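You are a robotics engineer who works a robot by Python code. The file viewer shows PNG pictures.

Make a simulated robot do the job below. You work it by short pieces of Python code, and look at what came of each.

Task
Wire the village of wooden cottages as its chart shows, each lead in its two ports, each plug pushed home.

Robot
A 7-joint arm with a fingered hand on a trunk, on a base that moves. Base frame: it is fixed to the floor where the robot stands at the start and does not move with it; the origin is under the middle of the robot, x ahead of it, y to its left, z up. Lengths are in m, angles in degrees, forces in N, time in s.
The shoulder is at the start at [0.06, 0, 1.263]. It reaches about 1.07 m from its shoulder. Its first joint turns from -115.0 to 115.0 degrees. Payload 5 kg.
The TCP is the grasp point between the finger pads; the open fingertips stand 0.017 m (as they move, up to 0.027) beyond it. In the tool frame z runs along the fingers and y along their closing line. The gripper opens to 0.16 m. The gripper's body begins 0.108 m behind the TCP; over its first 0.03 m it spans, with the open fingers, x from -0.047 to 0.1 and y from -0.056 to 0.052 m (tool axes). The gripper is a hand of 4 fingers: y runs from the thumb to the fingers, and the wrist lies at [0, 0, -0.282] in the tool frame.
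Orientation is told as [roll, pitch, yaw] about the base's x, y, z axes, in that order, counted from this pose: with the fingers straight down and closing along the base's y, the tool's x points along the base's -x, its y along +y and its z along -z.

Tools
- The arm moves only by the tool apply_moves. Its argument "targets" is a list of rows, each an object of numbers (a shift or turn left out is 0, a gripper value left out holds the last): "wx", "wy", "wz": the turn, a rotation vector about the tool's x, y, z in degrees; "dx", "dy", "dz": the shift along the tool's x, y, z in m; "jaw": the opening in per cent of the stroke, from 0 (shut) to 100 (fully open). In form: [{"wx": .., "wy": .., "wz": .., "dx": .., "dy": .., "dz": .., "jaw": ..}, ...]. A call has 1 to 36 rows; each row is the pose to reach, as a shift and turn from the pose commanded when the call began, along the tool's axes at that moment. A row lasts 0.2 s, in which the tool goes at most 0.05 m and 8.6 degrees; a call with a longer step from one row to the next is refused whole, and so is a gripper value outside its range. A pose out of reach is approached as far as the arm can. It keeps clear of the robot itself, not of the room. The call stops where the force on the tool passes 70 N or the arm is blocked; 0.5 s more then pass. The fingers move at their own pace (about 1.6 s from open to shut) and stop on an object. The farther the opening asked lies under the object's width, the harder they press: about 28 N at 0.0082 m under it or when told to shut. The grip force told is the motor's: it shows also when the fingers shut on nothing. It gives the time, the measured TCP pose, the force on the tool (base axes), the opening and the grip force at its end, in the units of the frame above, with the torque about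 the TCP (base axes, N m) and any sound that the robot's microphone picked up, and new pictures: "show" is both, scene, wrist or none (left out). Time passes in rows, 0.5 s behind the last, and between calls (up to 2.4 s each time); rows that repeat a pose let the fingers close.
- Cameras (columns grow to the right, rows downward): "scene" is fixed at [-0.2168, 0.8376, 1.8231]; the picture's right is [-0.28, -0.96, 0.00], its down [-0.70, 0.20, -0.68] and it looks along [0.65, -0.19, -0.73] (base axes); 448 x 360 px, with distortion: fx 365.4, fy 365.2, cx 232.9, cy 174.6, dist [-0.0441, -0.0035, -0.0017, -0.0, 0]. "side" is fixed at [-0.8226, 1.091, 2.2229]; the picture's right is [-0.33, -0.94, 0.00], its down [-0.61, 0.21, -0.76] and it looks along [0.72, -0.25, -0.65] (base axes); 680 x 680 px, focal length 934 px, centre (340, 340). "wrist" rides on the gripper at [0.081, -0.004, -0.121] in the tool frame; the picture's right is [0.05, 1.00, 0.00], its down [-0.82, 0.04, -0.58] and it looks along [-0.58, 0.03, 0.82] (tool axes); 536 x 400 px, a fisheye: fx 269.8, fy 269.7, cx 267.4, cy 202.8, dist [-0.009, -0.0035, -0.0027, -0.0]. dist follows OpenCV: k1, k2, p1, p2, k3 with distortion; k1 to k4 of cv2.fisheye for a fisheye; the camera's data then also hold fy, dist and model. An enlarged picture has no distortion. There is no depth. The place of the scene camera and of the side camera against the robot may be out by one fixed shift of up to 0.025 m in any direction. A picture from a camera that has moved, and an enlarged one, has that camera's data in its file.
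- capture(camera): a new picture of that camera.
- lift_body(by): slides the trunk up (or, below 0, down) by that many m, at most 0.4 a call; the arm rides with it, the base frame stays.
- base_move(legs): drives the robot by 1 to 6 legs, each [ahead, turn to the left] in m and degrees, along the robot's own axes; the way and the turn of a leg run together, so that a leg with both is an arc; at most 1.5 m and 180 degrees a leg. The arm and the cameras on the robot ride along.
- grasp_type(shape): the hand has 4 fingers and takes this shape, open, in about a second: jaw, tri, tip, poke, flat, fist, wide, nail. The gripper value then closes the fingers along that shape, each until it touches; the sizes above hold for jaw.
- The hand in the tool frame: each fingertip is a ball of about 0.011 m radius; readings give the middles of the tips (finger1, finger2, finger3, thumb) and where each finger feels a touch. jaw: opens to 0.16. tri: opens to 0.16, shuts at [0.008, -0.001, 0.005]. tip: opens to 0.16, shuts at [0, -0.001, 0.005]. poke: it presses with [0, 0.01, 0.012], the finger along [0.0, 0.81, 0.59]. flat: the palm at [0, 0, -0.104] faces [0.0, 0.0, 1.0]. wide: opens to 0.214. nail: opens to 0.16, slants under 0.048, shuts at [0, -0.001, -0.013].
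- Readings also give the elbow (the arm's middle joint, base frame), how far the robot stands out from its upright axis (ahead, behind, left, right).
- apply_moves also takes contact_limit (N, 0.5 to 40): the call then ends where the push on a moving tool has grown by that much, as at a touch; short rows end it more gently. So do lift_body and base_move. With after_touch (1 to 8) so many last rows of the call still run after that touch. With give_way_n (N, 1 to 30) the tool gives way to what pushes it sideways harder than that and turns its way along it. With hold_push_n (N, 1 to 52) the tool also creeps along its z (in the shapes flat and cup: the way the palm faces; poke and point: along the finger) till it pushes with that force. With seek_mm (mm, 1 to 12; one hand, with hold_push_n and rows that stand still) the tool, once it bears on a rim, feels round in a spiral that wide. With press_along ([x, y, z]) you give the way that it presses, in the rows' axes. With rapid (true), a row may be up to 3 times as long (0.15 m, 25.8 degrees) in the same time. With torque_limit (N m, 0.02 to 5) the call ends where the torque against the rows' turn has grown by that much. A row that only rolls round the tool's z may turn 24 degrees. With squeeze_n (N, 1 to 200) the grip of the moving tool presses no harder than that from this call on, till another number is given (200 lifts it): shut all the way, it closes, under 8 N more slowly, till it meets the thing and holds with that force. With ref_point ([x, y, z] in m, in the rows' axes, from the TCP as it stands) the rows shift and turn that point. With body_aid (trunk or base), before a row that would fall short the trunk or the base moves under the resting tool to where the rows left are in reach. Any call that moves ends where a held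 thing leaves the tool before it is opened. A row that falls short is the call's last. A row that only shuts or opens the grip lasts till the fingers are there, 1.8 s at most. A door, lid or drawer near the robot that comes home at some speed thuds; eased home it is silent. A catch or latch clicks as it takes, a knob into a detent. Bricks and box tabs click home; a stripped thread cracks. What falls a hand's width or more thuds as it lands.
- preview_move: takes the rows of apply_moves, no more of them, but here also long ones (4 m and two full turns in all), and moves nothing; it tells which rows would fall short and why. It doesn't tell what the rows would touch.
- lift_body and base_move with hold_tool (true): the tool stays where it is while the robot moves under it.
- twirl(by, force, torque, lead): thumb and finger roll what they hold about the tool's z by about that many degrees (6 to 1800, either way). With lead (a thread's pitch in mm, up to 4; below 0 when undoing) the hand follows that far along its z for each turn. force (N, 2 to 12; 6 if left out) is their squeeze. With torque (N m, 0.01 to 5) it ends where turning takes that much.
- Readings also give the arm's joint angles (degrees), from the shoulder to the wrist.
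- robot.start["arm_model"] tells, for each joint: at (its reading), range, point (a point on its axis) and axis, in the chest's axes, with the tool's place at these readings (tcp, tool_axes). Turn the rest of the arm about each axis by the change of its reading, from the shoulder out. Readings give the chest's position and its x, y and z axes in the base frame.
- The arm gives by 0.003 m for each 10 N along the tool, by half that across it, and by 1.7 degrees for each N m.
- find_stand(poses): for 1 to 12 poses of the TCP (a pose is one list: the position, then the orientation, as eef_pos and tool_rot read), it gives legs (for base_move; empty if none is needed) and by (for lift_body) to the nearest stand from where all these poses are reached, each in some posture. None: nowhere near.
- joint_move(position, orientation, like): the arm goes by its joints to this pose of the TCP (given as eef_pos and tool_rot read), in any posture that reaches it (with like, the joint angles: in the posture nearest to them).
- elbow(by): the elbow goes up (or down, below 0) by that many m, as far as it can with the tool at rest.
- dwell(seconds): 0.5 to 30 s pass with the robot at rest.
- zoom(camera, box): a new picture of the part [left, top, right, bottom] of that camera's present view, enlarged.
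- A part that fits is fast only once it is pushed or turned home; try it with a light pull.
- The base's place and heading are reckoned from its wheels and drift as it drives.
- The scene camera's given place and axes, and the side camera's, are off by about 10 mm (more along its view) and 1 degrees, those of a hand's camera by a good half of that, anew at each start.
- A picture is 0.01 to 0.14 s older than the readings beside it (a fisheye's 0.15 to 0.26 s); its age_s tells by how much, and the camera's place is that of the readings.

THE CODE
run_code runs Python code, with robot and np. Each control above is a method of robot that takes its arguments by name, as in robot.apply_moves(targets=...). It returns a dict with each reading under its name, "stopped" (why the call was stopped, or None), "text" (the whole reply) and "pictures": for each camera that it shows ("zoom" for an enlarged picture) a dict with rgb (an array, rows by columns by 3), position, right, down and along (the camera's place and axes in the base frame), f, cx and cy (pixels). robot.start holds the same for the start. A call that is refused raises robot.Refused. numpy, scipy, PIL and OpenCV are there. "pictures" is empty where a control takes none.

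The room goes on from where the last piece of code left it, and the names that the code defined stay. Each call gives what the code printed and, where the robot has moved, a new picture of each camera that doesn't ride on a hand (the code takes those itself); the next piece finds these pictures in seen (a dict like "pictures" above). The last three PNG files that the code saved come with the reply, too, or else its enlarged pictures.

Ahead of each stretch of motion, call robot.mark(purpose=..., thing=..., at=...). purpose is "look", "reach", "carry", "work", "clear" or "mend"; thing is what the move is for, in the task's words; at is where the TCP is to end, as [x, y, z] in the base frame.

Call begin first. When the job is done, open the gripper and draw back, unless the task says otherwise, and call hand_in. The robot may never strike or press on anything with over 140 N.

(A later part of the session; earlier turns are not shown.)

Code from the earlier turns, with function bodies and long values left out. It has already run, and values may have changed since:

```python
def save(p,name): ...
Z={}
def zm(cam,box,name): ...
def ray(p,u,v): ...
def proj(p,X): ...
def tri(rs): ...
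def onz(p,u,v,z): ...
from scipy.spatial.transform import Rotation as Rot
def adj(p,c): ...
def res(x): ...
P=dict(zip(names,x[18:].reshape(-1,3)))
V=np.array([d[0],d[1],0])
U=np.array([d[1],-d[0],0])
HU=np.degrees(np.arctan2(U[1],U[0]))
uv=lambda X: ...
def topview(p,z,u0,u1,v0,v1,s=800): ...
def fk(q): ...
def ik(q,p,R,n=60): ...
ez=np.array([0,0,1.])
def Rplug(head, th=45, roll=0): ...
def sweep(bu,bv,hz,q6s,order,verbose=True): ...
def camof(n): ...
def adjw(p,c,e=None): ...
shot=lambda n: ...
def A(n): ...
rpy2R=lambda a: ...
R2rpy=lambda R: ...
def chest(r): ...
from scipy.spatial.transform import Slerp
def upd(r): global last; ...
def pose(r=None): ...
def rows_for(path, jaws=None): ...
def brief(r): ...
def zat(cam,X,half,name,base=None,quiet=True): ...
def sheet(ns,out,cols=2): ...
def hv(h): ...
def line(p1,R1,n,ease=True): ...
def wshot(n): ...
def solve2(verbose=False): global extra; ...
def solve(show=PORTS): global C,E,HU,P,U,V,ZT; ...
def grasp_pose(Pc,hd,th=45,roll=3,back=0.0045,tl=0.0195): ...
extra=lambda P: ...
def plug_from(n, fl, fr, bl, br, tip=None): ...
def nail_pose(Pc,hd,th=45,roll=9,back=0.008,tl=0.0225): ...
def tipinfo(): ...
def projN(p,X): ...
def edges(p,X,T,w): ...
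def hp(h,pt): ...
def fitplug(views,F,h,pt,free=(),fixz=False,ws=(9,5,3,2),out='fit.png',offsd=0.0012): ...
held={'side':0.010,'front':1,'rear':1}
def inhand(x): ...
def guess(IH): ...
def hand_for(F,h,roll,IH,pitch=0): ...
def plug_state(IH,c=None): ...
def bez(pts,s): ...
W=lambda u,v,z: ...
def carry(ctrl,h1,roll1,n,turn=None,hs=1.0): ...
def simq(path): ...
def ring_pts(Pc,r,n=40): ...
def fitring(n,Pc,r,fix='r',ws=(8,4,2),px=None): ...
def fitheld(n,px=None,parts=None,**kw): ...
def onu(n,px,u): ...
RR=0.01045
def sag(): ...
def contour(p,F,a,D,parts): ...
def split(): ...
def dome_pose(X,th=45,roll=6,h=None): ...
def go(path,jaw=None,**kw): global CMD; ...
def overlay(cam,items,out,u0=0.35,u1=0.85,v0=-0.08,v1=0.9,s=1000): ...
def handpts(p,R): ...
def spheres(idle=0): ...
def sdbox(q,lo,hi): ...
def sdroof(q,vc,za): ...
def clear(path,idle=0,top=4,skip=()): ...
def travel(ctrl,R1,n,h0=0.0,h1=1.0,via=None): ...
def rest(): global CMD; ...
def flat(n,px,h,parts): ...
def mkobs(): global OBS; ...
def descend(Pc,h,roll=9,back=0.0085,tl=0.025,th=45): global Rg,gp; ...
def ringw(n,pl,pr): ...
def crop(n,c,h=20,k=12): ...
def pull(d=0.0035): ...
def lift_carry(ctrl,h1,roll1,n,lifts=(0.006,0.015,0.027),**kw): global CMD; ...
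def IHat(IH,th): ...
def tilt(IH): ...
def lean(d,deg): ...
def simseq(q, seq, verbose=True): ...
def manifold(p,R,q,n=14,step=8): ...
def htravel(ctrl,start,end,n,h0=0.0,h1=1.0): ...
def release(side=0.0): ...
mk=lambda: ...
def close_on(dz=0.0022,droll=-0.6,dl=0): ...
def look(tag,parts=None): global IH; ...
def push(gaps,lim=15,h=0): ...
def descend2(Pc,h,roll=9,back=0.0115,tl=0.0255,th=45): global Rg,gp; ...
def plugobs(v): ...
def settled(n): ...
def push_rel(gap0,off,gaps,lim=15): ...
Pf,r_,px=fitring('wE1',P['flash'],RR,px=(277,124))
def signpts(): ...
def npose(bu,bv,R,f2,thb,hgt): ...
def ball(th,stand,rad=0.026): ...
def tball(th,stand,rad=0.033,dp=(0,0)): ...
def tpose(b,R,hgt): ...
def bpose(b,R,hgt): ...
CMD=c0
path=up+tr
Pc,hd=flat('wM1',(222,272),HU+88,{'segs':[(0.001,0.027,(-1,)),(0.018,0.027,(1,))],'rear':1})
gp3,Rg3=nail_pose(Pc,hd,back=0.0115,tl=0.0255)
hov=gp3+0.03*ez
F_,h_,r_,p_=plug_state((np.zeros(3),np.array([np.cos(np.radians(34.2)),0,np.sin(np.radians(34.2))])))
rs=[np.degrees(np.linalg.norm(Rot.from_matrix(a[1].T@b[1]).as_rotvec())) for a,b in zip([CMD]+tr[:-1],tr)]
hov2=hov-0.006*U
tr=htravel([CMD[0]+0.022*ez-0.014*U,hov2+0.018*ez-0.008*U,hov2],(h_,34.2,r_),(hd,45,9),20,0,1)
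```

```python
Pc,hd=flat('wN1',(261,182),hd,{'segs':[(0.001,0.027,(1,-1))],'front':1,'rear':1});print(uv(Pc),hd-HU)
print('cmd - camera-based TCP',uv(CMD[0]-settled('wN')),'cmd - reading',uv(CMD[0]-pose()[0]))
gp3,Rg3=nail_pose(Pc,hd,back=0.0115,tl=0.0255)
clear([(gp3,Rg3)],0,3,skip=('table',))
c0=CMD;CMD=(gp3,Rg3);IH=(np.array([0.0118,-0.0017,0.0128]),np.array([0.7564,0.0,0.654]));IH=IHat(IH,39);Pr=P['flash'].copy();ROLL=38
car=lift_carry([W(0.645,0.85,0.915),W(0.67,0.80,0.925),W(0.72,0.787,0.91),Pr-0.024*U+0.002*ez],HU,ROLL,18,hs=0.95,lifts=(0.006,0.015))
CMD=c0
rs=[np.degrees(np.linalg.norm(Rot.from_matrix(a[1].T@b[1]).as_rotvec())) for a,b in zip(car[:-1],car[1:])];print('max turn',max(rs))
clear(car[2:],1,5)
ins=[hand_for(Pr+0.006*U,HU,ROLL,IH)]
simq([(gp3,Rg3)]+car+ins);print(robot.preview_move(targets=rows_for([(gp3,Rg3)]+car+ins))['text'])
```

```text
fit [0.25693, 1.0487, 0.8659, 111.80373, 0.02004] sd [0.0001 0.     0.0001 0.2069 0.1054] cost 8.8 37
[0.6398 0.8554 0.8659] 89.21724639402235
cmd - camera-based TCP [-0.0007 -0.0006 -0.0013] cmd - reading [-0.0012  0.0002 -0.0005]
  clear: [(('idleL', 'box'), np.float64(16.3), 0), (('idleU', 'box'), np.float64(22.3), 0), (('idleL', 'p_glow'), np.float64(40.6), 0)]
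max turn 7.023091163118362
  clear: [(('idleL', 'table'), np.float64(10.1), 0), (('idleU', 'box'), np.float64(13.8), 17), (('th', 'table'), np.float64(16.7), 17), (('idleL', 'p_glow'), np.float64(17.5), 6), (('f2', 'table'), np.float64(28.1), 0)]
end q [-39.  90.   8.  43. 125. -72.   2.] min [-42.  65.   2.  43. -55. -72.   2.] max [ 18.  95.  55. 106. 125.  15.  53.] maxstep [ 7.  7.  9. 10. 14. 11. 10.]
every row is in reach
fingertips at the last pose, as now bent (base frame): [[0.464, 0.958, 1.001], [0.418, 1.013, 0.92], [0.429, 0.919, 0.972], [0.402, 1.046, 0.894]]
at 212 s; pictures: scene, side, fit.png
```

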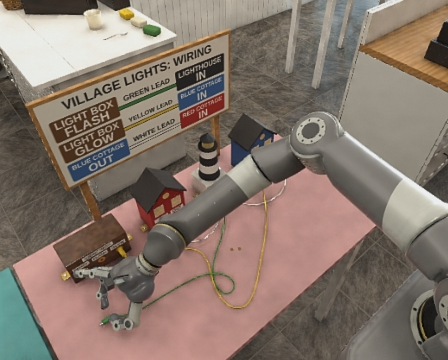

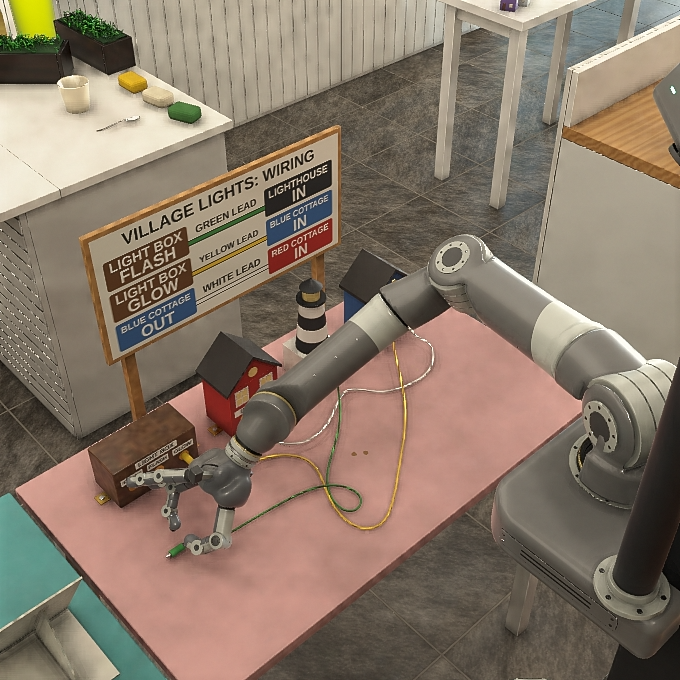

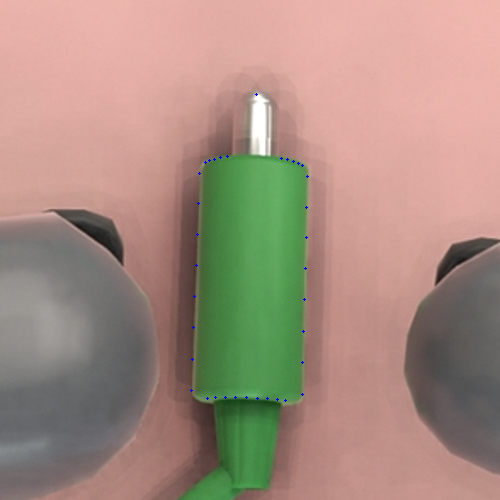

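```python
robot.mark(purpose='mend',thing='green lead, second plug: grip anew',at=[float(x) for x in gp3])
Pc=Pc-0.0005*U-0.0005*V
r=descend2(Pc,hd)
wshot('wO');zat('wrist',Pc,75,'wO1','wO')
```

```text
t 214.0 stop stopped in row 7: the force on the tool changed by as much a | uvz [0.6401 0.8536 0.8676] cmd [0.6392 0.853  0.8612] rot [11.7, 44.3, -60.3] F [-0.5 -0.8  1.4] open 0.0205 grip 0.0 q [17.2, 96.1, 55.7, 83.1, -56.0, 15.7, 25.9] heard None
   tips [[0.03, 0.1251, -0.0148], [0.0, 0.0213, -0.0115], [-0.0303, 0.1255, -0.0152], [0.0004, -0.0242, -0.014]] touch [None, None, None, [-0.0079, -0.0252, -0.0028]]
 tips z-ZT [np.float64(0.0577), np.float64(0.0193), np.float64(0.0159), np.float64(0.0148)]
 touch z-ZT [None, None, None, np.float64(0.001)]
over planned -0.0016
at 214 s; pictures: scene, side, wO.png, wO1.png
```

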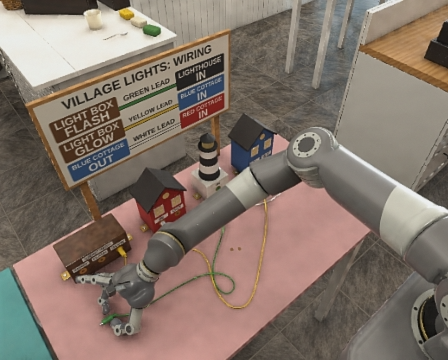

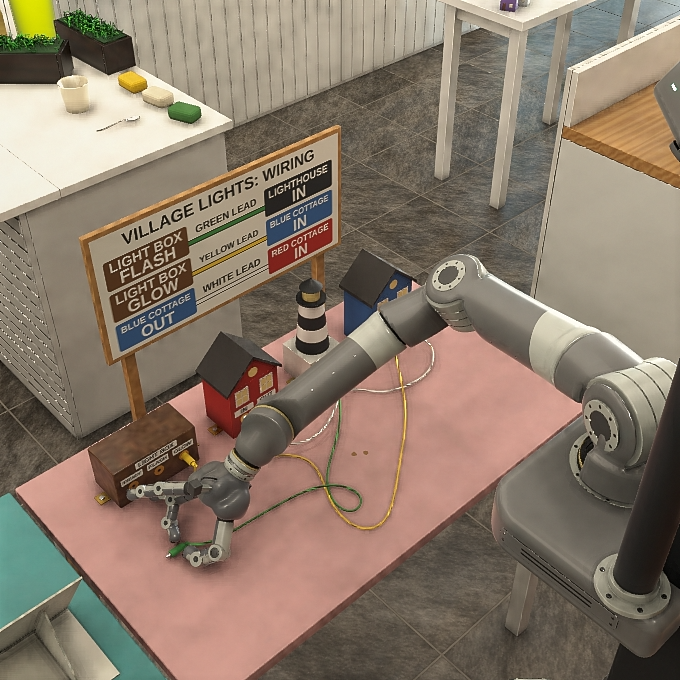

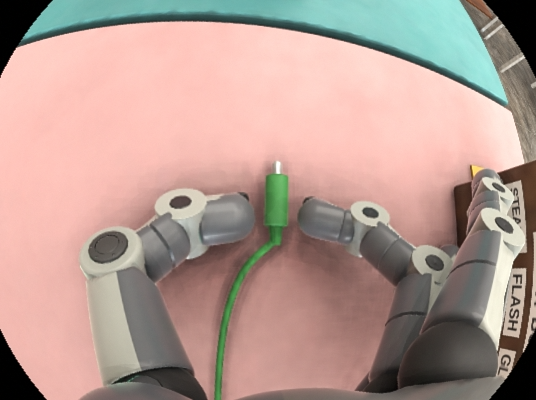

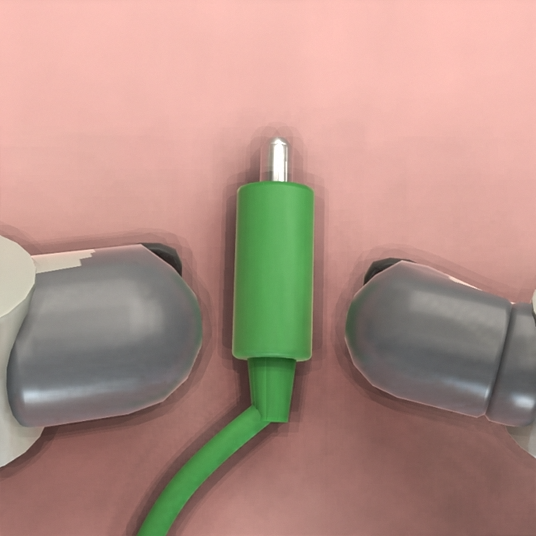

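```python
robot.mark(purpose='mend',thing='green lead, second plug: pinch',at=[float(x) for x in CMD[0]])
ok=close_on(dz=0.0022,droll=-0.3);print(ok)
wshot('wP');zat('wrist',Pc,75,'wP1','wP')
x=fitplug([('wP1',held)],Pc+0.0142*hv(hd),hd,0,ws=(12,8,4,2));IH0=inhand(x)
```

```text
t 215.9 stop  | uvz [0.6421 0.8523 0.8671] cmd [0.6392 0.853  0.8653] rot [12.3, 44.2, -59.9] F [0.4 0.3 3.8] open 0.004 grip 5.0 q [17.2, 96.0, 55.4, 83.0, -56.1, 15.2, 26.0] heard None
   tips [[0.0309, 0.1104, -0.003], [0.0001, 0.0114, -0.0102], [-0.0305, 0.1165, -0.0086], [0.0001, -0.0174, -0.0136]] touch [None, [-0.0019, 0.0041, -0.0034], [-0.0354, 0.1155, -0.002], [-0.0028, -0.0099, -0.0038]]
 tips z-ZT [np.float64(0.0482), np.float64(0.0166), np.float64(0.0102), np.float64(0.0146)]
 touch z-ZT [None, np.float64(0.0094), np.float64(0.002), np.float64(0.0069)]
True
fit [0.25778, 1.0479, 0.86496, 111.82808, 3.76121] sd [0.0001 0.0002 0.0003 0.461  1.4433] cost 4.9 39
in hand: front [ 0.0102 -0.0022  0.0127] axis [0.7537 0.0036 0.6573] tilt 41.1 yaw 0.2
at 216 s; pictures: scene, side, wP.png, wP1.png, fit.png
```

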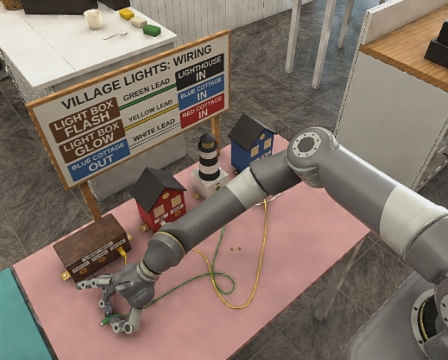

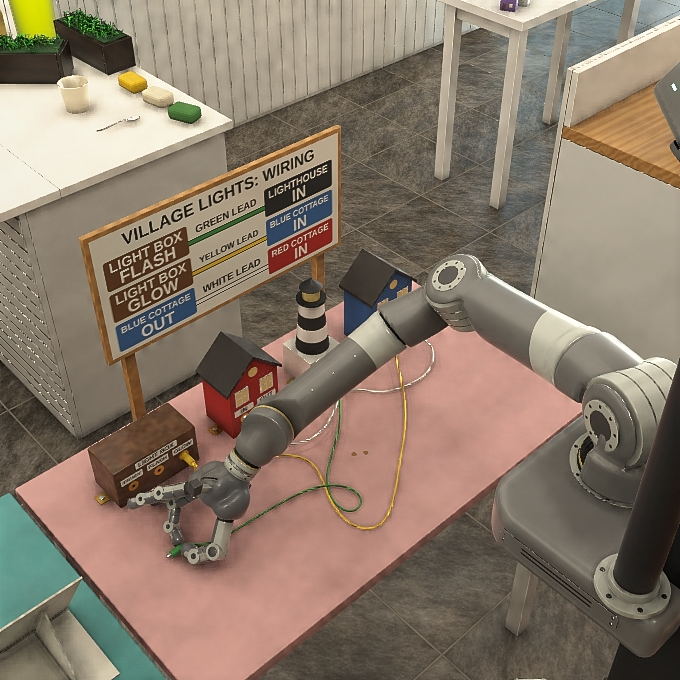

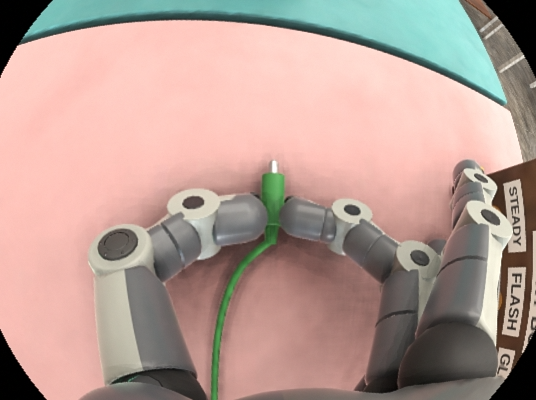

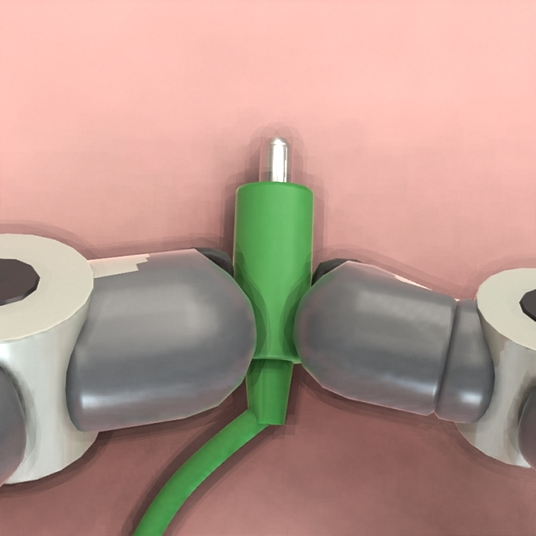

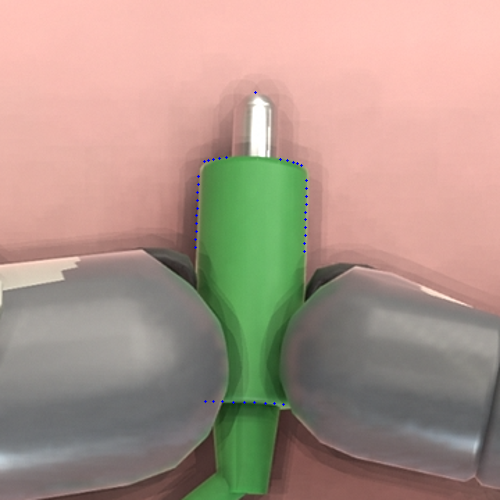

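```python
c0=CMD;IH=IH0
robot.mark(purpose='carry',thing='green plug to light box FLASH',at=[float(x) for x in hand_for(Pr-0.024*U,HU,ROLL,IH)[0]])
r=go([(c0[0]+h*ez,c0[1]) for h in (0.005,0.012,0.019,0.024)],jaw=0,squeeze_n=20);tipinfo()
if not r['stopped']:
    x=look('wQ')
```

```text
t 217.1 stop  | uvz [0.6414 0.8537 0.8899] cmd [0.6392 0.853  0.8893] rot [11.6, 44.4, -60.4] F [-0.7 -0.1  0.2] open 0.0033 grip 8.5 q [17.5, 93.0, 55.5, 85.4, -55.0, 15.6, 27.5] heard None
   tips [[0.0303, 0.095, 0.0048], [0.0001, 0.0114, -0.0102], [-0.0301, 0.0956, 0.0044], [0.0001, -0.0174, -0.0136]] touch [None, [-0.0022, 0.0044, -0.0032], None, [-0.0015, -0.0077, -0.0034]]
 tips z-ZT [np.float64(0.062), np.float64(0.0393), np.float64(0.0201), np.float64(0.0376)]
 touch z-ZT [None, np.float64(0.0318), None, np.float64(0.0307)]
fit [0.25508, 1.04853, 0.88812, 112.29991, 6.08785] sd [0.0001 0.0001 0.0002 0.3732 1.3411] cost 7.4 39
in hand: front [ 0.0107 -0.0037  0.0124] axis [0.7789 0.0002 0.6272] tilt 38.8 yaw 0.0
 plug front [0.6382 0.8701 0.8881] head 89.7 pitch 6.1 | tip [0.6383 0.8795 0.8891] port px [1460.8  957.6]
at 217 s; pictures: scene, side, wQ.png, wQ1.png, sh.png
```

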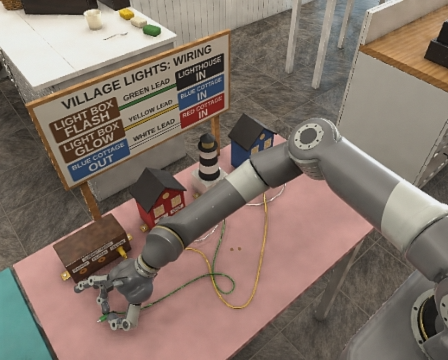

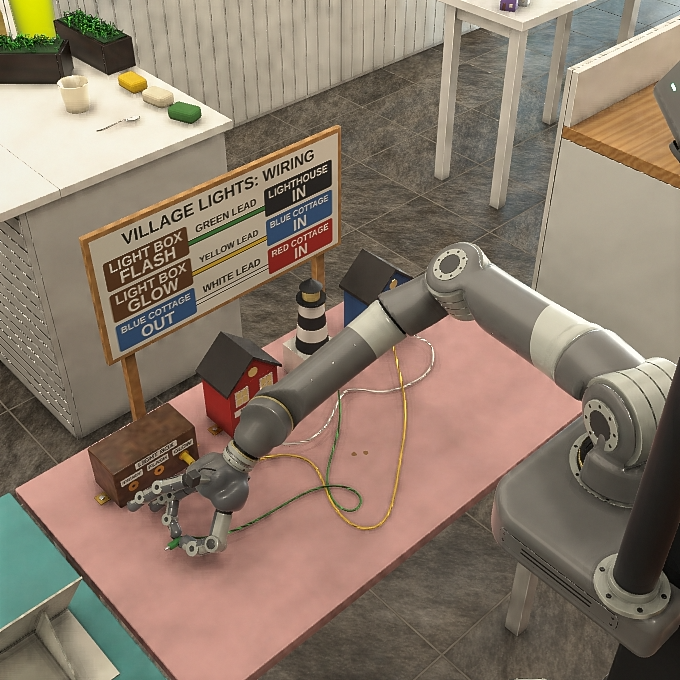

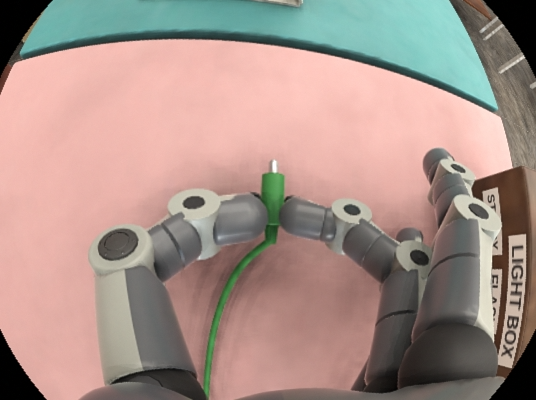

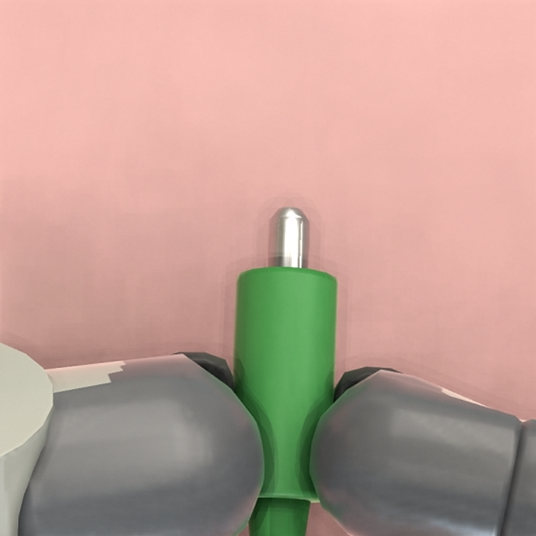

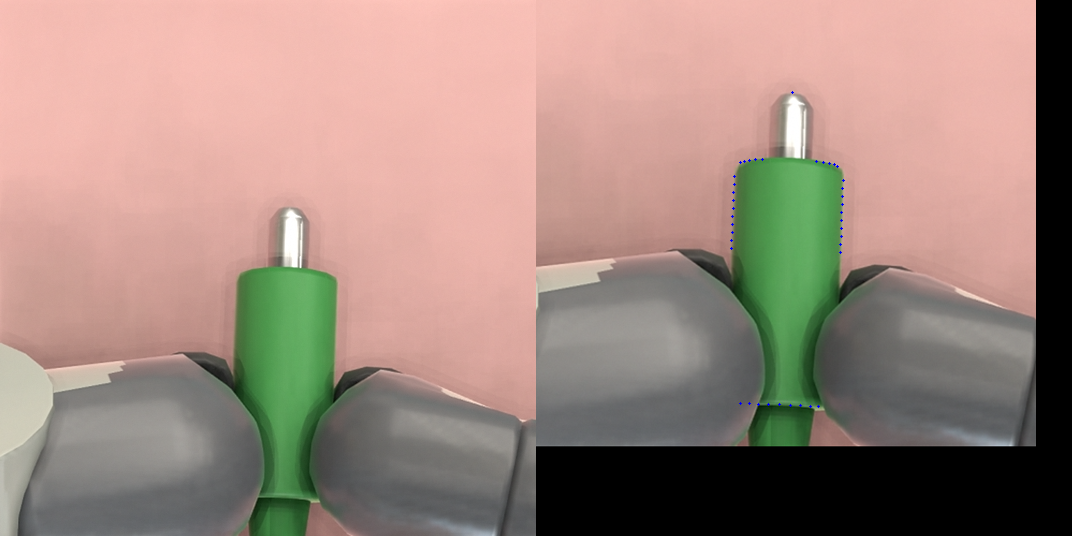

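```python
IH=IHat((np.array([0.0118,-0.0019,0.0123]),np.array([0.7789,0.0,0.6272])),38)
Pr=0.5*(P['flash']+Pf);print(uv(Pr))
def carry2(ctrl,h1,roll1,n,hs,rs):
    F0,h0,r0,p0=plug_state(IH);ss=np.linspace(0,1,n+1)[1:];ss=0.5*(ss+(3*ss**2-2*ss**3));out=[]
    for s_ in ss:
        t=min(1,s_/hs);u_=np.clip((s_-rs[0])/(rs[1]-rs[0]),0,1)
        out.append(hand_for(bez([F0]+ctrl,s_),h0+(h1-h0)*t,r0+(roll1-r0)*u_,IH,p0*(1-t)))
    return out
car=carry2([W(0.645,0.875,0.905),W(0.68,0.87,0.915),W(0.725,0.80,0.908),Pr-0.019*U+0.001*ez],HU,ROLL,19,0.85,(0.25,0.9))
rs=[np.degrees(np.linalg.norm(Rot.from_matrix(a[1].T@b[1]).as_rotvec())) for a,b in zip([CMD]+car[:-1],car)];print('max turn',max(rs))
clear(car,1,5);simq(car);print([tuple(uv(p+R@IH[0]).round(3).tolist()) for p,R in car[::2]])
print(robot.preview_move(targets=rows_for(car+[hand_for(Pr+0.008*U,HU,ROLL,IH)]))['text'])
```

```text
[0.7892 0.7863 0.898 ]
max turn 7.736210369919714
  clear: [(('idleU', 'box'), np.float64(10.5), 18), (('idleL', 'table'), np.float64(11.0), 0), (('th', 'table'), np.float64(15.6), 18), (('idleL', 'p_glow'), np.float64(20.8), 8), (('f2', 'table'), np.float64(31.0), 0)]
end q [-45.  87.  -4.  50. 136. -66.   2.] min [-54.  66. -14.  50. -54. -66.   2.] max [ 16.  90.  52. 100. 136.   9.  61.] maxstep [ 8.  6.  8. 10. 23. 10. 16.]
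[(0.639, 0.871, 0.891), (0.643, 0.871, 0.896), (0.651, 0.87, 0.901), (0.664, 0.864, 0.905), (0.681, 0.852, 0.908), (0.7, 0.836, 0.908), (0.721, 0.818, 0.907), (0.741, 0.802, 0.904), (0.758, 0.791, 0.901), (0.77, 0.786, 0.899)]
every row is in reach
fingertips at the last pose, as now bent (base frame): [[0.47, 0.975, 0.969], [0.415, 1.02, 0.913], [0.435, 0.936, 0.942], [0.404, 1.041, 0.898]]
at 217 s; pictures: scene, side
```

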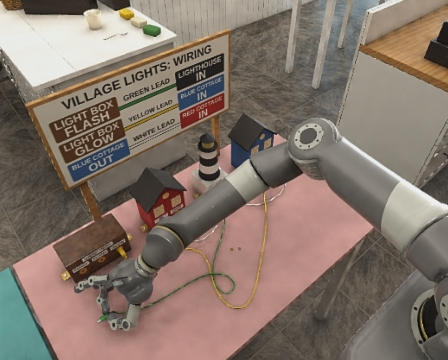

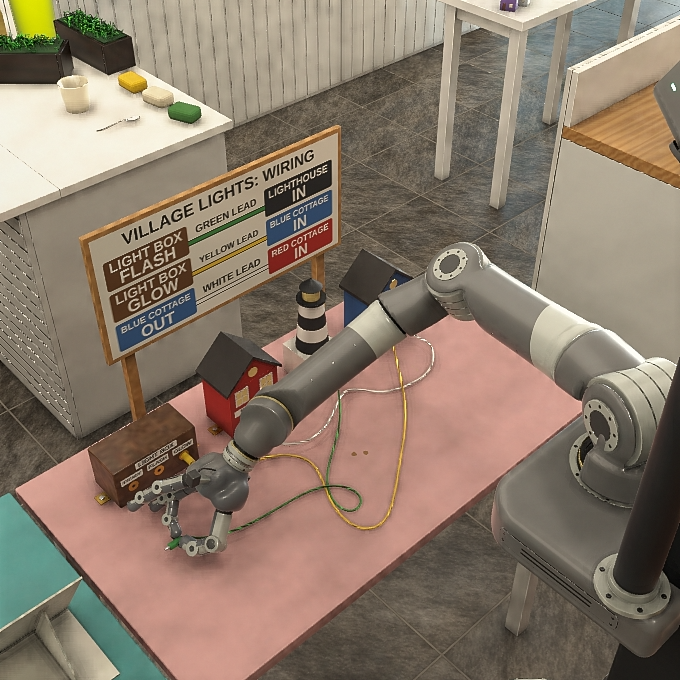

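```python
car=carry2([W(0.645,0.875,0.915),W(0.68,0.87,0.922),W(0.725,0.80,0.91),Pr-0.019*U+0.001*ez],HU,ROLL,20,0.85,(0.2,0.88))
clear(car,1,4)
robot.mark(purpose='carry',thing='green plug to light box FLASH',at=[float(x) for x in car[-1][0]])
r=go(car+[car[-1]],jaw=0,squeeze_n=24)
if not r['stopped']:
    x=look('wR')
else:
    print(r['stopped']);wshot('wR')
```

```text
clear: [(('idleU', 'box'), np.float64(10.5), 19), (('idleL', 'table'), np.float64(12.0), 0), (('th', 'table'), np.float64(15.6), 19), (('idleL', 'p_glow'), np.float64(27.4), 8)]
t 221.8 stop  | uvz [0.7536 0.786  0.9008] cmd [0.7533 0.7862 0.9019] rot [44.8, 28.4, -131.7] F [-0.1  0.3 -0.8] open 0.0018 grip 11.4 q [-44.0, 87.4, -1.9, 48.6, 135.0, -67.3, 1.5] heard None
   tips [[0.0297, 0.0946, 0.005], [0.0001, 0.0114, -0.0102], [-0.0301, 0.0941, 0.0048], [0.0003, -0.0172, -0.0132]] touch [None, [-0.0023, 0.0039, -0.0018], None, [-0.0036, -0.0087, -0.0005]]
fit [0.40838, 1.02404, 0.89791, 28.52639, 5.06391] sd [0.0001 0.0002 0.0002 0.6728 0.7931] cost 2.7 39
in hand: front [ 0.0129 -0.0037  0.0108] axis [ 0.8665 -0.0203  0.4987] tilt 29.9 yaw -1.2
 plug front [0.7704 0.7886 0.8979] head 5.9 pitch 5.1 | tip [0.7797 0.7896 0.8987] port px [274.4  95.6]
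at 222 s; pictures: scene, side, wR.png, wR1.png, sh.png
```

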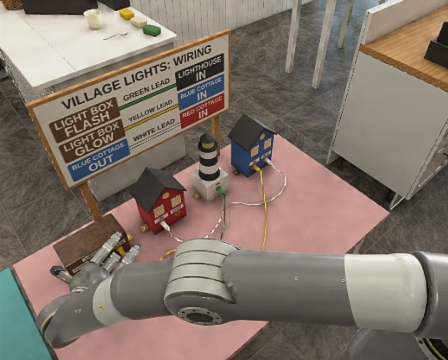

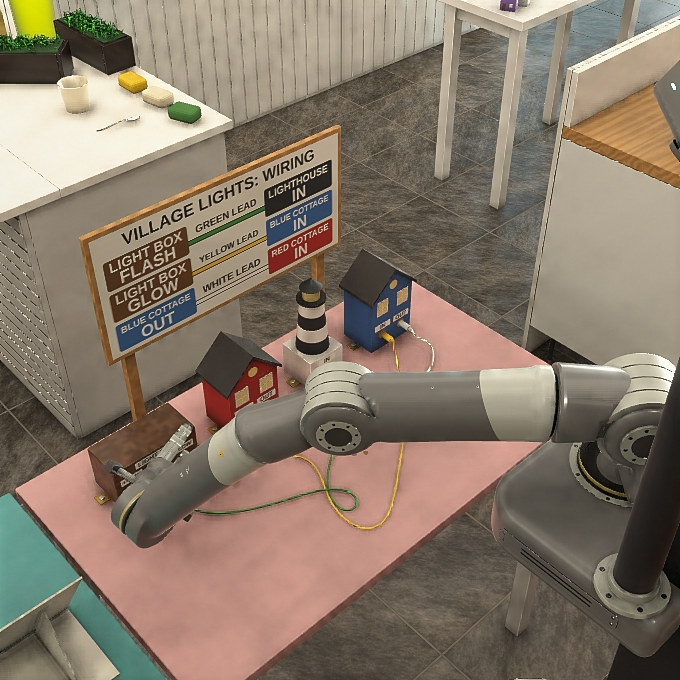

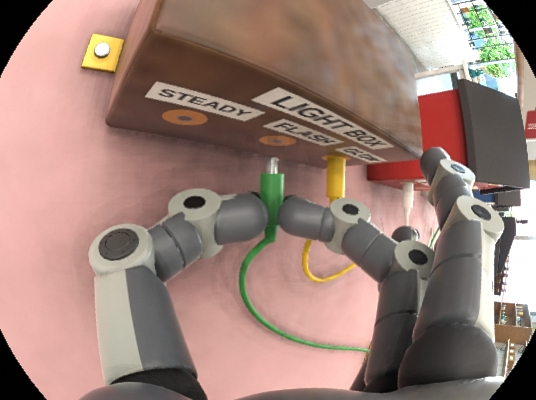

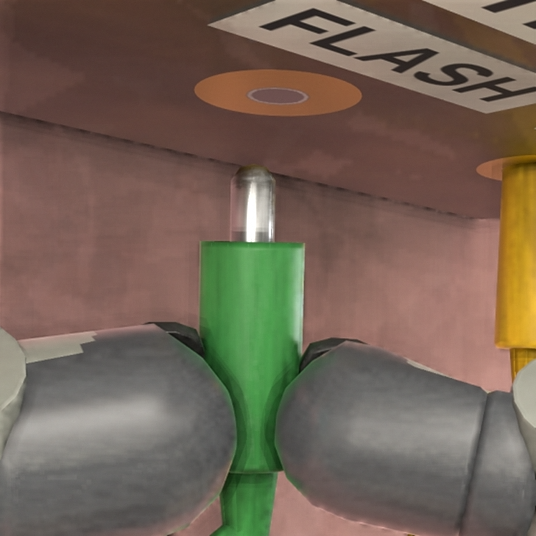

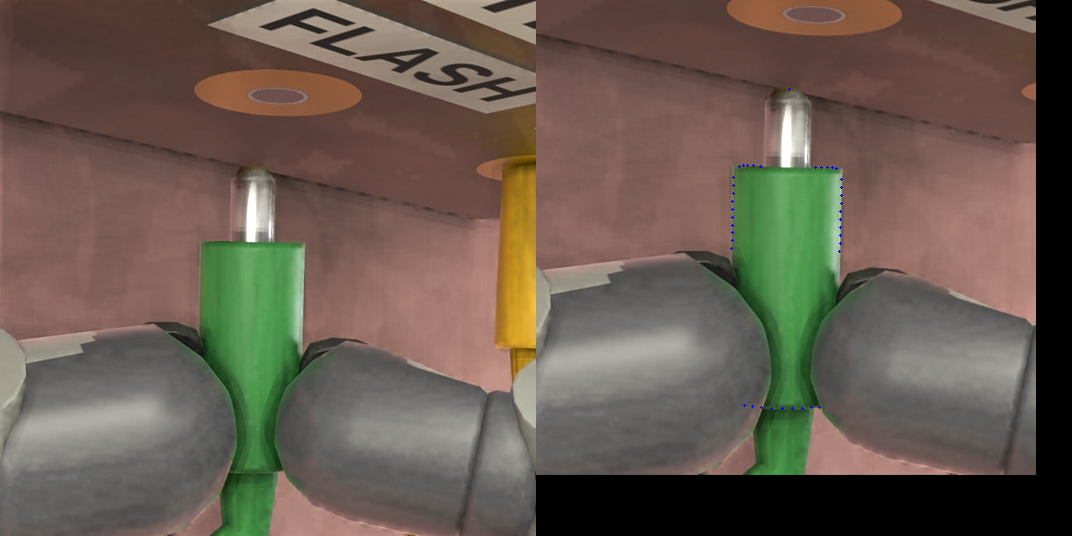

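```python
Pf2,r_,px=fitring('wR1',Pr,RR,px=(278,93))
print('front-ring',uv(x[:3])-uv(Pf2),'tip',uv(x[:3]+0.0094*hp(*x[3:5]))-uv(Pf2))
x2=fitheld('wR1',None,parts={'side':0.011,'front':1,'rear':(-12,12)},out=None);print(uv(x2[:3])-uv(Pf2),x2[3]-HU,x2[4])
Ft=np.array([0.0132,-0.0022,0.0105]);at_=CMD[1].T@hp(*x[3:5]);IH=(Ft,at_);print('tilt',tilt(IH))
Pr=CMD[0]+CMD[1]@Ft+(Pf2-x[:3]);print(uv(Pr))
IHd=IHat(IH,tilt(IH)-1.0)   # it is still drifting a little
def hpose(g,th,ro):
    # hand tilted as for a plug at th, pin tip (as really held) on the port's axis
    p,R=hand_for(Pr-g*U,HU,ro,IHat(IHd,th));tip=p+R@(IHd[0]+0.009*IHd[1]);w=np.clip(g/0.009,0,1)
    ref=w*tip+(1-w)*(p+R@IHd[0]);e=ref-Pr;e-=(e@U)*U
    return p-e,R
ins=[hpose(0.0165,34,39),hpose(0.014,31,39.5),hpose(0.012,30.5,39.5)]+[hpose(g,30.5,39.5) for g in (0.010,0.0075,0.005,0.002,-0.001,-0.004,-0.0065,-0.009)]
clear(ins[:-2],1,5);simq(ins);print(robot.preview_move(targets=rows_for(ins))['text'])
```

```text
wR1 ring [0.7891 0.7866 0.8991] r 0.01045 px [277.89  94.4 ] cost 4.2
front-ring [-0.0187  0.002  -0.0012] tip [-0.0094  0.003  -0.0003]
fit [0.40827, 1.02409, 0.89803, 27.85864, 4.43655] sd [0.     0.0002 0.0002 0.7691 0.861 ] cost 1.5 42
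[-0.0188  0.0021 -0.001 ] 5.2721554230093055 4.436545676113256
tilt 30.353156964794188
[0.7889 0.7858 0.9016]
  clear: [(('idleU', 'box'), np.float64(8.7), 5), (('th', 'box'), np.float64(9.1), 8), (('f2', 'box'), np.float64(10.5), 8), (('th', 'table'), np.float64(16.3), 0), (('idleL', 'box'), np.float64(30.0), 8)]
end q [-41. 101.   3.  17. 149. -85. -12.] min [-43.  90.   0.  12. 140. -87. -12.] max [-41. 104.   6.  41. 149. -74.  -1.] maxstep [1. 4. 2. 9. 4. 6. 4.]
would fall short: row 9, 10, 11 (row 9: the arm is stretched; short by 0.005 m and 0.0 degrees; the last pose is in reach with the trunk moved by -0.05 m; with body_aid the robot looks for a place from which the rows are in reach)
fingertips at the last pose, as now bent (base frame): [[0.471, 0.975, 0.971], [0.417, 1.021, 0.917], [0.43, 0.938, 0.947], [0.408, 1.042, 0.9]]
at 222 s; pictures: scene, side
```

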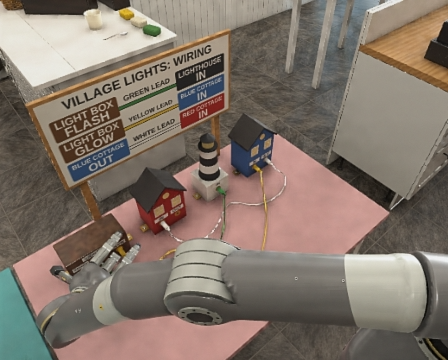

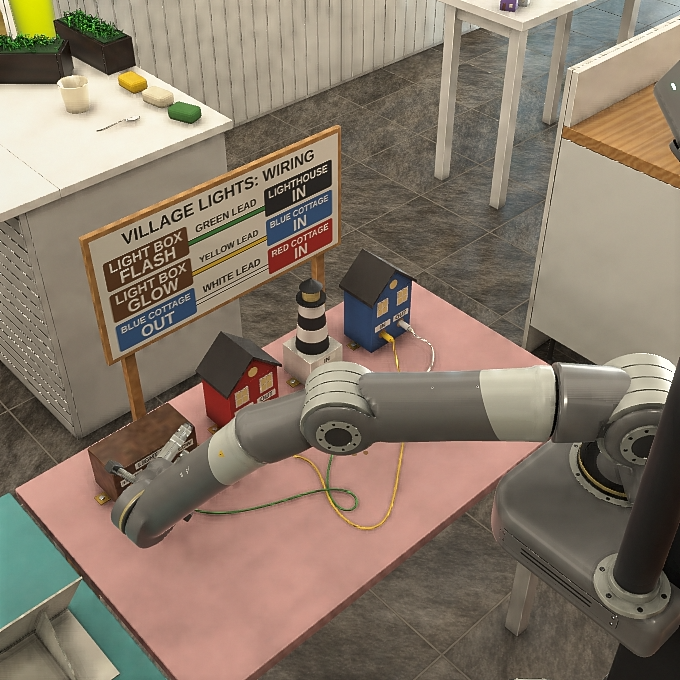

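```python
for th1,th2,ro in [(32,34,38),(33,35,38),(33,36,37)]:
    ins=[hpose(0.016,35,ro),hpose(0.0135,th1,ro),hpose(0.0115,th1,ro),hpose(0.0095,th1,ro),hpose(0.0075,th1,ro),hpose(0.005,(th1+th2)/2,ro)]+[hpose(g,th2,ro) for g in (0.002,-0.001,-0.004,-0.0065,-0.009)]
    print(th1,th2,ro);clear(ins[:-2],1,2);simq(ins);print(robot.preview_move(targets=rows_for(ins))['text'][:110])
```

```text
32 34 38
  clear: [(('idleU', 'box'), np.float64(7.1), 4), (('th', 'box'), np.float64(9.9), 8)]
end q [-41.  95.   2.  30. 142. -76.  -6.] min [-43.  89.  -0.  30. 139. -77.  -6.] max [-41.  95.   2.  44. 143. -71.   0.] maxstep [1. 2. 2. 6. 4. 5. 4.]
every row is in reach
fingertips at the last pose, as now bent (base frame): [[0.47, 0.973, 0.97], [0.416, 1.0
33 35 38
  clear: [(('idleU', 'box'), np.float64(7.1), 4), (('th', 'box'), np.float64(10.2), 8)]
end q [-41.  94.   1.  33. 140. -75.  -5.] min [-43.  89.  -0.  33. 139. -75.  -5.] max [-41.  94.   2.  44. 141. -71.   0.] maxstep [1. 2. 2. 4. 2. 3. 3.]
every row is in reach
fingertips at the last pose, as now bent (base frame): [[0.47, 0.973, 0.97], [0.416, 1.0
33 36 37
  clear: [(('idleU', 'box'), np.float64(5.9), 4), (('th', 'box'), np.float64(10.4), 8)]
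end q [-41.  92.   0.  37. 139. -71.  -3.] min [-43.  88.  -1.  37. 138. -74.  -3.] max [-41.  92.   2.  45. 141. -70.   1.] maxstep [1. 1. 2. 4. 2. 3. 3.]
every row is in reach
fingertips at the last pose, as now bent (base frame): [[0.47, 0.972, 0.969], [0.416, 1.
at 222 s; pictures: scene, side
```

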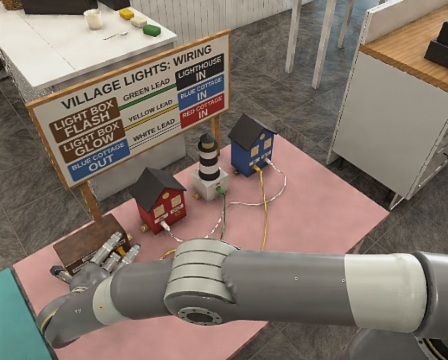

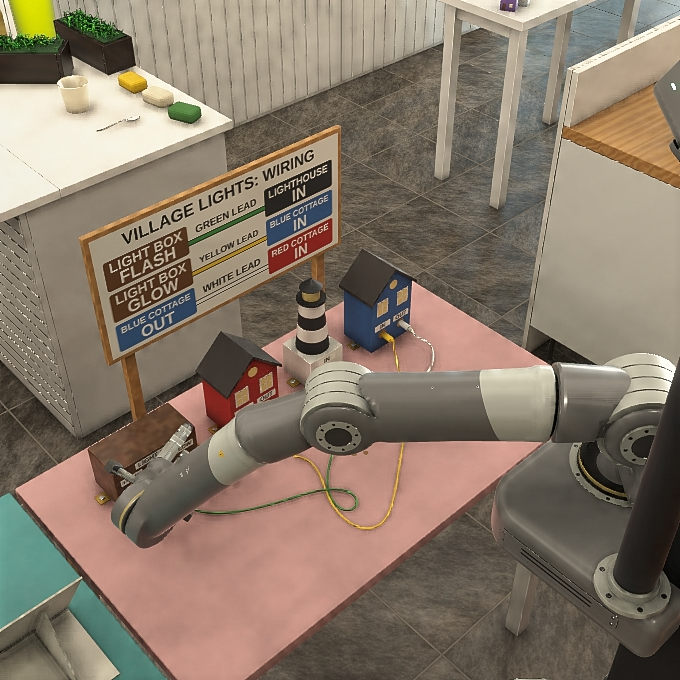

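```python
def hpose(g,th,ro):
    p,R=hand_for(Pr-g*U,HU,ro,IHat(IHd,th));tip=p+R@(IHd[0]+0.009*IHd[1]);w=np.clip((g-0.001)/0.006,0,1)
    e=tip-Pr;e-=(e@U)*U
    return p-w*e,R
ins=[hpose(0.0165,34.5,38),hpose(0.014,32,38),hpose(0.012,32,38)]+[hpose(g,32,38) for g in (0.0105,0.0092,0.0079,0.0066,0.0052,0.0036)]
robot.mark(purpose='work',thing='green plug into light box FLASH',at=[float(x) for x in hpose(0,34,38)[0]])
r=go(ins,jaw=0,squeeze_n=28,contact_limit=5);split()
wshot('wS');zat('wrist',Pf2-0.008*U,58,'wS1','wS')
```

```text
t 224.3 stop stopped in row 9: the force on the tool changed by as much a | uvz [0.767  0.7855 0.9015] cmd [0.7684 0.7856 0.9042] rot [42.9, 24.9, -138.0] F [0.7 1.1 0. ] open 0.001 grip 28.1 q [-40.1, 94.7, 6.5, 30.4, 140.9, -79.9, -5.5] heard None
   tips [[0.0294, 0.0948, 0.0051], [0.0001, 0.0114, -0.0102], [-0.0301, 0.0941, 0.0048], [0.0005, -0.016, -0.0137]] touch [None, [-0.0028, 0.0043, -0.0014], None, [-0.0025, -0.0092, -0.0006]]
 F [0.68 1.12 0.  ] T [ 0.009 -0.004  0.   ] idle Fu~ 0.0
at 224 s; pictures: scene, side, wS.png, wS1.png
```

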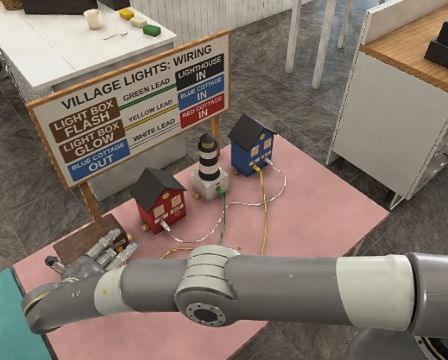

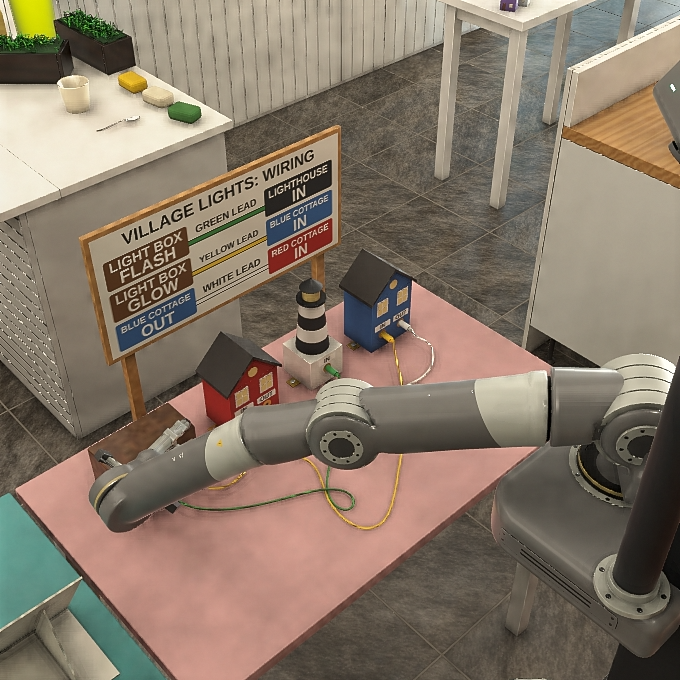

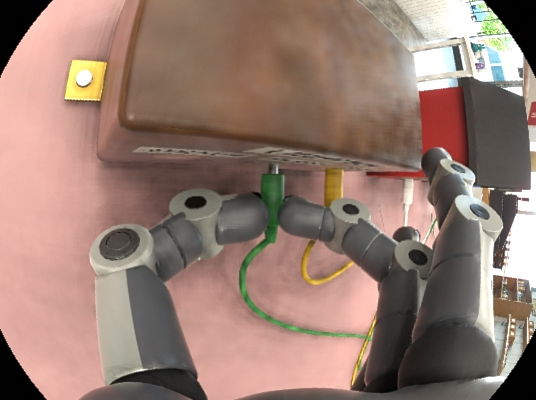

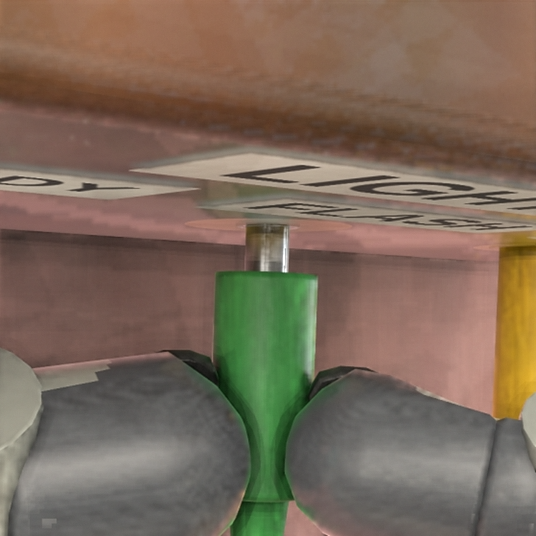

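```python
p0,R0c=CMD;Nt=np.array([-0.003,-0.0025,-0.001]);N0=p0+R0c@Nt
Rend=hand_for(Pr,HU,38,IHat(IHd,35))[1];sl=Slerp([0,1],Rot.from_matrix(np.array([R0c,Rend])))
ins=[]
for d_,t_ in [(0.003,0.2),(0.006,0.45),(0.0085,0.7),(0.011,0.9),(0.013,1),(0.015,1)]:
    R=sl(t_).as_matrix();ins.append((N0+d_*U-R@Nt,R))
simq(ins);pv=robot.preview_move(targets=rows_for(ins))['text'];print(pv[:150])
if pv.startswith('every'):
    r=go(ins,jaw=0,squeeze_n=28,contact_limit=16);split()
    wshot('wT');zat('wrist',Pf2-0.008*U,58,'wT1','wT')
```

```text
end q [-40.  94.   4.  32. 137. -76.  -4.] min [-40.  93.   4.  32. 137. -78.  -4.] max [-40.  94.   5.  34. 139. -76.  -4.] maxstep [0. 0. 0. 1. 1. 1. 0.]
every row is in reach
fingertips at the last pose, as now bent (base frame): [[0.47, 0.973, 0.971], [0.416, 1.02, 0.916], [0.432, 0.936, 0.943], [0.40
t 226.0 stop  | uvz [0.7796 0.786  0.9016] cmd [0.7817 0.7855 0.904 ] rot [43.8, 26.6, -135.7] F [-5.   0.1 -1.1] open 0.0016 grip 28.3 q [-40.0, 95.4, 5.4, 29.8, 138.5, -77.5, -5.9] heard None
   tips [[0.0294, 0.0948, 0.0051], [0.0001, 0.0114, -0.0102], [-0.0301, 0.0941, 0.0048], [0.0005, -0.016, -0.0137]] touch [None, [-0.0048, 0.0036, -0.0008], None, [-0.0037, -0.0081, -0.0009]]
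 F [-5.03  0.14 -1.1 ] T [-0.037  0.015  0.   ] idle Fu~ 0.0
at 227 s; pictures: scene, side, wT.png, wT1.png
```

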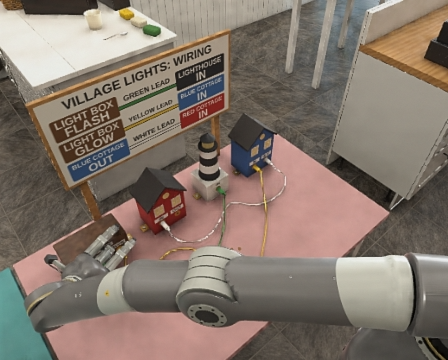

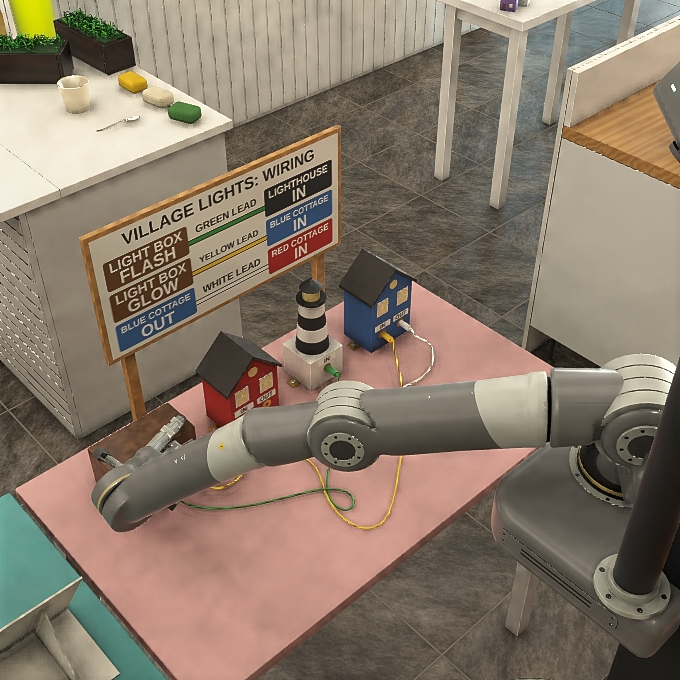

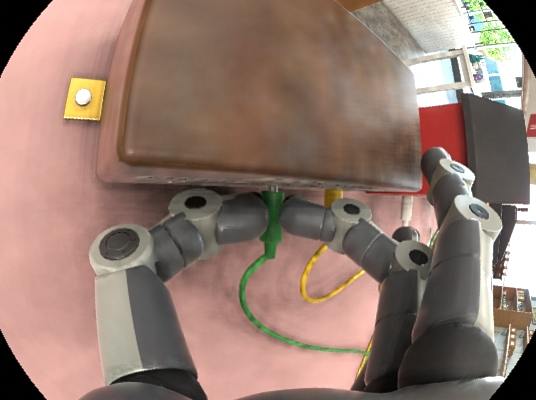

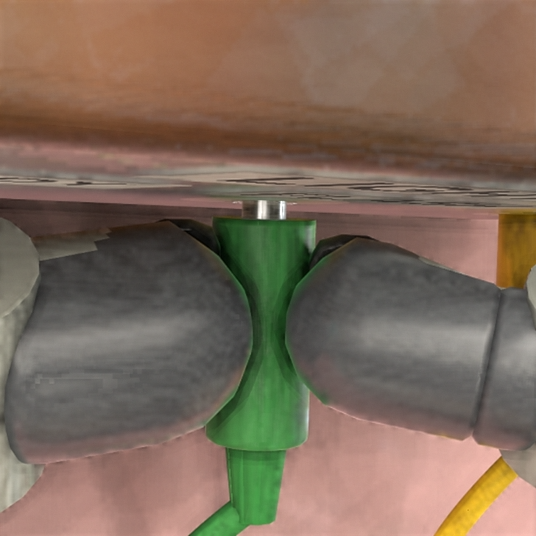

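```python
cam=A('wT1');o,d=ray(cam,265,219);Fg=o+d*((Pf2-0.002*U-o)@d)
x=fitplug([('wT1',{'segs':[(0.0008,0.003,(1,-1)),(0.0255,0.0275,(1,)),(0.024,0.0275,(1,))],'front':1,'rear':(-60,60)})],Fg,HU,0,ws=(10,6,3,2))
print(uv(x[:3]),x[3]-HU,x[4])
p_,R_=pose();cp_=np.array(Z['wT']['position']);Ft=np.array([0.0807,-0.0042,-0.1212])+R_.T@(x[:3]-cp_);at_=R_.T@hp(*x[3:5])
print('front in tool',Ft,'axis',at_,tilt((Ft,at_)),'U in tool',R_.T@U,'cmd',CMD[1].T@U)
for nm,px in [('thumb nail',(195,220)),('thumb nail inner',(217,236)),('f2 nail',(335,236)),('f2 inner',(316,252))]:
    o,d=ray(cam,*px);ot=np.array([0.0807,-0.0042,-0.1212])+R_.T@(o-cp_);dt=R_.T@d;print(nm,ot+dt*(-0.001-ot[2])/dt[2])
print(uv(settled('wT')),uv(pose()[0]),uv(CMD[0]))
zat('wrist',x[:3]-0.004*U,30,'wT2','wT')
```

```text
fit [0.42573, 1.02784, 0.89795, 24.99663, 4.0192] sd [0.0001 0.0004 0.0004 0.7279 0.7947] cost 9.1 54
[0.7878 0.7855 0.8979] 2.4101447762847137 4.019199759629956
front in tool [ 0.0045 -0.0019  0.0062] axis [ 0.8732 -0.0104  0.4873] 29.162444495973293 U in tool [ 0.8307 -0.0209  0.5563] cmd [ 0.8189 -0.0269  0.5734]
thumb nail [ 0.008  -0.0104 -0.001 ]
thumb nail inner [ 0.0059 -0.0077 -0.001 ]
f2 nail [ 0.0066  0.0062 -0.001 ]
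f2 inner [ 0.0042  0.0042 -0.001 ]
[0.7806 0.7858 0.9011] [0.7796 0.786  0.9016] [0.7817 0.7855 0.904 ]
at 227 s; pictures: fit.png, wT2.png
```

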